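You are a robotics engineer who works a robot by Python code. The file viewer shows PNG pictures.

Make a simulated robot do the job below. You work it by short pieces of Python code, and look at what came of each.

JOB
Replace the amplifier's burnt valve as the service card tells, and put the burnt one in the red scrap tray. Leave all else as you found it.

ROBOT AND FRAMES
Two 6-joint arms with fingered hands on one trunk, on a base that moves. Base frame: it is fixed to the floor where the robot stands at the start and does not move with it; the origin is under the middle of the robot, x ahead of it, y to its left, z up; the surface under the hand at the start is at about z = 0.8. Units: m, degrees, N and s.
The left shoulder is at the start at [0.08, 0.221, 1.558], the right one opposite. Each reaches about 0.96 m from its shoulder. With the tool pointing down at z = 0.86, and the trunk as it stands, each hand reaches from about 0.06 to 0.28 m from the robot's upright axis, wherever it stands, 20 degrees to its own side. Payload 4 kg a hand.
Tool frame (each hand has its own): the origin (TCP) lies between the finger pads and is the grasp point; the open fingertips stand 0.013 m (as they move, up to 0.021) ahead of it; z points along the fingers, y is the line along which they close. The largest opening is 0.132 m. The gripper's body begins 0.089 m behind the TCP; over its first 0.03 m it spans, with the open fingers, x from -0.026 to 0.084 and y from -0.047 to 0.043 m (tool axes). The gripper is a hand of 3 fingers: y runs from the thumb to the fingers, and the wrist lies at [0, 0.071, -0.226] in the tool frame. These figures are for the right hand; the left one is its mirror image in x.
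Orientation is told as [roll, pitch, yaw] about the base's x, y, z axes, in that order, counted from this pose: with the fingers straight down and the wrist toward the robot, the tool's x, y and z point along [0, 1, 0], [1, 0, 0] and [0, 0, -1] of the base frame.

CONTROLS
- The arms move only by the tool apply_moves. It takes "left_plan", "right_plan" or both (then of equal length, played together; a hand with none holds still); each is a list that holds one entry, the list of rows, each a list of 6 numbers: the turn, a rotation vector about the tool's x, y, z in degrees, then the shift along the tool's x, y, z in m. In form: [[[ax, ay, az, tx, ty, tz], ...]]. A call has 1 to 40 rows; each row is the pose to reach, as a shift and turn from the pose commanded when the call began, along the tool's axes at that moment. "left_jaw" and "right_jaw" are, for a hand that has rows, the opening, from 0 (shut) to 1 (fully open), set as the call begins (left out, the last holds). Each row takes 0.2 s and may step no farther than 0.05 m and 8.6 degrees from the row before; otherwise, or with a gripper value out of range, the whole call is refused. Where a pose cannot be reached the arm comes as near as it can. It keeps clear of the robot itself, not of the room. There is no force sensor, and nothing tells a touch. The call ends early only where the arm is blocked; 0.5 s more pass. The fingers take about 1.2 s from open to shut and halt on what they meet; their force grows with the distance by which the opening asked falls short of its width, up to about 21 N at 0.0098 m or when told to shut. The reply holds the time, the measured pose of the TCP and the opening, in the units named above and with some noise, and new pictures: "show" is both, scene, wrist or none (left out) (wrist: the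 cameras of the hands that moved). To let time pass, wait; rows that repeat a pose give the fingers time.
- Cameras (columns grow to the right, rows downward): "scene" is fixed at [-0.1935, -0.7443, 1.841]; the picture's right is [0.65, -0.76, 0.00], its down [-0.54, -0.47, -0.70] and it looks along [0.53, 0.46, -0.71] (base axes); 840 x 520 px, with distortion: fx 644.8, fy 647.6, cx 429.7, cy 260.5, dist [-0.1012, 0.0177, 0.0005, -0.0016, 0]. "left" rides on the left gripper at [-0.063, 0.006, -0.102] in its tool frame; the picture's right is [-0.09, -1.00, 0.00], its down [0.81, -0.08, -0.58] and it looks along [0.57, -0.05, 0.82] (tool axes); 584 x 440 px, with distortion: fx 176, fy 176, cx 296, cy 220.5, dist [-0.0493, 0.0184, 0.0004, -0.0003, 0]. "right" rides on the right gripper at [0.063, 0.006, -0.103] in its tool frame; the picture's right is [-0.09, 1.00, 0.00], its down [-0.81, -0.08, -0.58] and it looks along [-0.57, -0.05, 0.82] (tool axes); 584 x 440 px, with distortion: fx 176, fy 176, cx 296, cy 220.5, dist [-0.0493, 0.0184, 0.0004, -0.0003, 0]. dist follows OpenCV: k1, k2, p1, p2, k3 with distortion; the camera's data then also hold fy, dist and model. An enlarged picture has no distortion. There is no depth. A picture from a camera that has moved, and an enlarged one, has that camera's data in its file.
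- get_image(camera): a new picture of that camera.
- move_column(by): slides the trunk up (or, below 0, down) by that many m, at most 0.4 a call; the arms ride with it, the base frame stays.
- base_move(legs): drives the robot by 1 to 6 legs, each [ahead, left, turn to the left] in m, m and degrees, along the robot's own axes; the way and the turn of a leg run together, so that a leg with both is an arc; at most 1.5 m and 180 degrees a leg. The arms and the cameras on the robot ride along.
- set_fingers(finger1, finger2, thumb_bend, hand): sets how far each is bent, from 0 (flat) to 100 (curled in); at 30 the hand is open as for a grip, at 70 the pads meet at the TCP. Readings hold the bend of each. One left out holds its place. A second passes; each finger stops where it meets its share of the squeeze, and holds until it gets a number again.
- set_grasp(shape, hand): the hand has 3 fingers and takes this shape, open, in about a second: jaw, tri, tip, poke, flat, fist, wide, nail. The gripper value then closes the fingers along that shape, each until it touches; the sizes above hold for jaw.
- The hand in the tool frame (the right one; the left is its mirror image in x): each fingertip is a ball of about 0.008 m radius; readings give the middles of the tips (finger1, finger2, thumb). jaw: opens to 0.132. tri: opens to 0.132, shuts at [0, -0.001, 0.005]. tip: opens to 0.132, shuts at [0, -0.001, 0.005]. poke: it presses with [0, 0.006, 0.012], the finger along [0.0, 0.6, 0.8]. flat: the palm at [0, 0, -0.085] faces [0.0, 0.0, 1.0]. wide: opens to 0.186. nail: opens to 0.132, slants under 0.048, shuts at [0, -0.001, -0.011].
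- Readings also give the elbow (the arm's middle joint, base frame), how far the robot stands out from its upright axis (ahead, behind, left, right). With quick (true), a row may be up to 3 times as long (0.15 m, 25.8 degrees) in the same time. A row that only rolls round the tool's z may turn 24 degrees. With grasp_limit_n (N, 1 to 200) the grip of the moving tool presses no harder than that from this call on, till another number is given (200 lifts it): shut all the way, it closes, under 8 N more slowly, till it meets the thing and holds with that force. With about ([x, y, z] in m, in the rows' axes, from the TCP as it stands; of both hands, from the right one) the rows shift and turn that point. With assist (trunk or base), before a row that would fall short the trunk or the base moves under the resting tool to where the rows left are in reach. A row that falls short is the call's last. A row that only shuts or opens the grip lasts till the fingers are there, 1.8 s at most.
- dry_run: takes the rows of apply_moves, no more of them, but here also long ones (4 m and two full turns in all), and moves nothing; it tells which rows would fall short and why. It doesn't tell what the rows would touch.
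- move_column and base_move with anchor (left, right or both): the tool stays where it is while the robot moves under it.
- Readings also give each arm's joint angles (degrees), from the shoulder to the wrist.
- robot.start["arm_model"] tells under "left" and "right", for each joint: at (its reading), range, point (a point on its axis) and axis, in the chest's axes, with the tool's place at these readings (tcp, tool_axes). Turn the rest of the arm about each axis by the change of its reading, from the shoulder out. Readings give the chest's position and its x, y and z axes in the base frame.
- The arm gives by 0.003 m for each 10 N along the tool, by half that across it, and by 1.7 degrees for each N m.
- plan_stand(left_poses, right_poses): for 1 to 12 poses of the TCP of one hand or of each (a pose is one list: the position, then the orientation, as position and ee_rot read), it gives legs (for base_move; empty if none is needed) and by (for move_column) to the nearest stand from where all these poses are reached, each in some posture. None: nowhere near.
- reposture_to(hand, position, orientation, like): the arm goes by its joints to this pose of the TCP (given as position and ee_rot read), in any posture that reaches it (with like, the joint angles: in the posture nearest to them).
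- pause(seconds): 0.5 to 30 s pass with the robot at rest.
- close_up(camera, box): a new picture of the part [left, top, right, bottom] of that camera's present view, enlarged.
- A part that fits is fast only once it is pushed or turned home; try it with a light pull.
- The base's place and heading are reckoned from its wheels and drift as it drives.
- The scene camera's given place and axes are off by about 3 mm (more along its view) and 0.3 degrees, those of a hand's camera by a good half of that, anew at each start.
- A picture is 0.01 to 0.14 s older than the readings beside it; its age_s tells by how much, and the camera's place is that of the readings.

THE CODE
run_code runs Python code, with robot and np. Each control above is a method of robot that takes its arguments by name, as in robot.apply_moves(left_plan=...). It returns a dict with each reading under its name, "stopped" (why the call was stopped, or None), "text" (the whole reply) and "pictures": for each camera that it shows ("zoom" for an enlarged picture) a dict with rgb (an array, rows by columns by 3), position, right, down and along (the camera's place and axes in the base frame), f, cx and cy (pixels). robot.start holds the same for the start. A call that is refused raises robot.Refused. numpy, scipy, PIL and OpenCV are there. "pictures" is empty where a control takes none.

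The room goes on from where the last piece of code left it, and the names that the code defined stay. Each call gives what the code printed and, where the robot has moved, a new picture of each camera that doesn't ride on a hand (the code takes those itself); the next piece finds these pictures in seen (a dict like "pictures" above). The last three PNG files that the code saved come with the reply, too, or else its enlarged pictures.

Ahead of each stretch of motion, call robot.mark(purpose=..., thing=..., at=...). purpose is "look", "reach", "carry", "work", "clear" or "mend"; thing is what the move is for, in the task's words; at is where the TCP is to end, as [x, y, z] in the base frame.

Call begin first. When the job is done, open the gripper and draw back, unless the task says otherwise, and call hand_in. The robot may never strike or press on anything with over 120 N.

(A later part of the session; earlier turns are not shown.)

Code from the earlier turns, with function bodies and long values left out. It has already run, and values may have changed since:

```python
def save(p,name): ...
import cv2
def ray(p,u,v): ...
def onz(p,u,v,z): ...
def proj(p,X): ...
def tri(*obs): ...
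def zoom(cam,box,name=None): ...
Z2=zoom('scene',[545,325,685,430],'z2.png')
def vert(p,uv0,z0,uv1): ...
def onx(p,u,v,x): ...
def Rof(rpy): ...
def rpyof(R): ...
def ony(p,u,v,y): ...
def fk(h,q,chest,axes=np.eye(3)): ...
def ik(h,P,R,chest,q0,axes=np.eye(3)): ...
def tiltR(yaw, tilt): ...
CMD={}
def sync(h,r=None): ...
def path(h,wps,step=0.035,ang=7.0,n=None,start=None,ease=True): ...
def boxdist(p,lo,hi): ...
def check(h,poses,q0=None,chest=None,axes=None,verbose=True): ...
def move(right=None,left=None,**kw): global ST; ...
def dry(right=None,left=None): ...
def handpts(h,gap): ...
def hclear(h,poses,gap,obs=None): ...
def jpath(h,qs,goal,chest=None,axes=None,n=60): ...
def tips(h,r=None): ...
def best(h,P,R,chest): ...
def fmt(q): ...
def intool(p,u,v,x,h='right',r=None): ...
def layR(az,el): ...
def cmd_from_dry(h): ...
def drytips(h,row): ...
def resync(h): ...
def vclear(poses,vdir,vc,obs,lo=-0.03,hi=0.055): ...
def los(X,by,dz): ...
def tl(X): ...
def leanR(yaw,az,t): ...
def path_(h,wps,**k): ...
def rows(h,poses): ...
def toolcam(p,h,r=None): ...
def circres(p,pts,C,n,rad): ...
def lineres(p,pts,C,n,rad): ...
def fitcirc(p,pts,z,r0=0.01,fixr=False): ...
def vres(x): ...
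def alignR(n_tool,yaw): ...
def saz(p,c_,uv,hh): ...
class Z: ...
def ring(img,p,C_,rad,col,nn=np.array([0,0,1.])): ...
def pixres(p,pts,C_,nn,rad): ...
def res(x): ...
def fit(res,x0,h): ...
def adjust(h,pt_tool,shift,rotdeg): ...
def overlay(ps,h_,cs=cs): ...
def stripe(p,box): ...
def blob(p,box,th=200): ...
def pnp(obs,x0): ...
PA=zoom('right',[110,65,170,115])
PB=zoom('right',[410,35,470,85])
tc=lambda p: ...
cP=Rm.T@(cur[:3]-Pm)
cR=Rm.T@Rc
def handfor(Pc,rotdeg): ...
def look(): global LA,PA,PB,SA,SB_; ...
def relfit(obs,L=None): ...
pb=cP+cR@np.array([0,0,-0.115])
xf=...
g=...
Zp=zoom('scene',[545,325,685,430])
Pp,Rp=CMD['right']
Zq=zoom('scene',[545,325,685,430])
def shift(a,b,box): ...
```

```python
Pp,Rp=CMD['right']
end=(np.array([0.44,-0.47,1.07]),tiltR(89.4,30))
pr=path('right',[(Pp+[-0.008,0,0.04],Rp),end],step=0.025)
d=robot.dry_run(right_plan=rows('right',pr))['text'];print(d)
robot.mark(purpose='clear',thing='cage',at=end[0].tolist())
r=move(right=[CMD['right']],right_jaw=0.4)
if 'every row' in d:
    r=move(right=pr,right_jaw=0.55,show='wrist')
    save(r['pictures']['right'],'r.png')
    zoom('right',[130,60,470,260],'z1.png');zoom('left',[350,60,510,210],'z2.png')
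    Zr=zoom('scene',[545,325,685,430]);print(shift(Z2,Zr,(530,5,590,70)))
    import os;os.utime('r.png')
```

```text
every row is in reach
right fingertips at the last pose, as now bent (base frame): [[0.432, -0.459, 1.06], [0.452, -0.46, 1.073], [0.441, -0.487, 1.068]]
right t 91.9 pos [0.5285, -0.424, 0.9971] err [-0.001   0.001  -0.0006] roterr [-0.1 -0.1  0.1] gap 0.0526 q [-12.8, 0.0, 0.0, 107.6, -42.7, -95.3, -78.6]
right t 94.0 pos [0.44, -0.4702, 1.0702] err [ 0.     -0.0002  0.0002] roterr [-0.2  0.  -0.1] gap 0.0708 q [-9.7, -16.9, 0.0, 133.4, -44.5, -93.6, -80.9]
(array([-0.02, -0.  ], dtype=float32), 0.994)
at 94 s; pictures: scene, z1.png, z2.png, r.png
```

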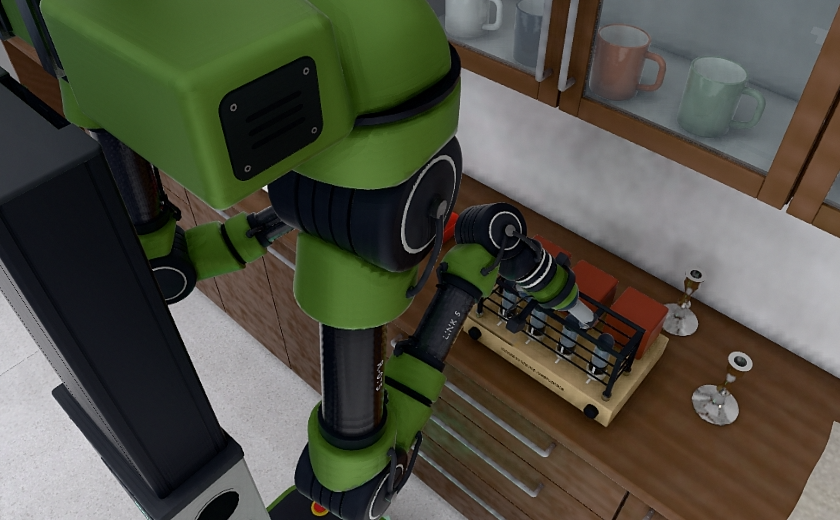

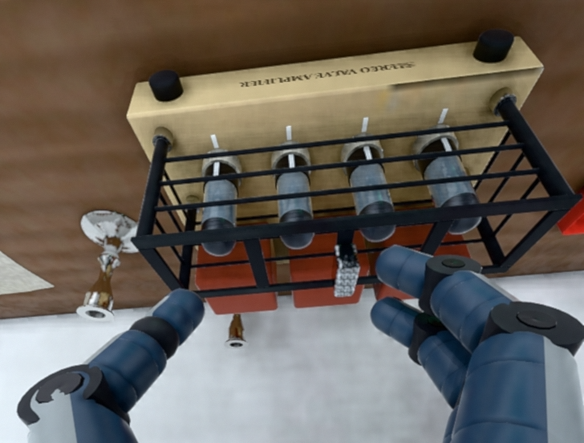

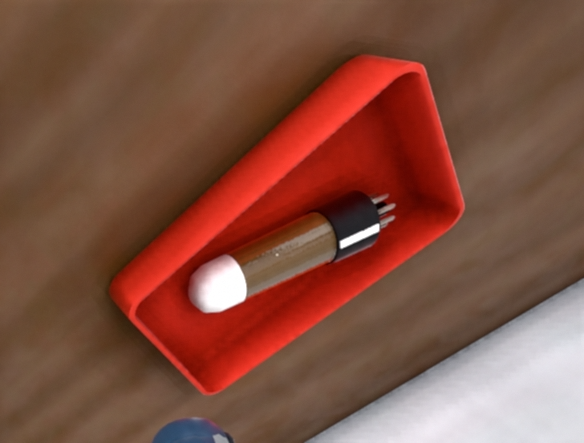

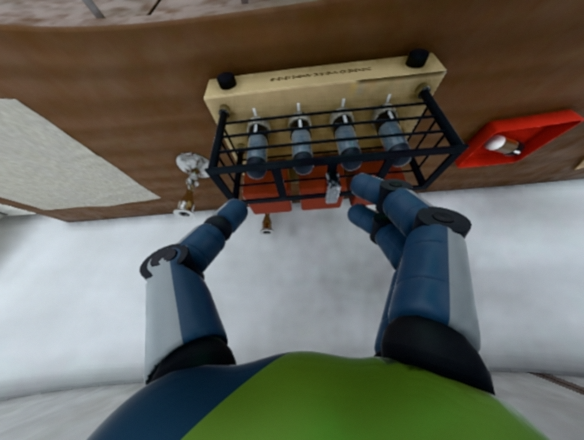

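Request:
hand_in()

```text
Handed in.
```

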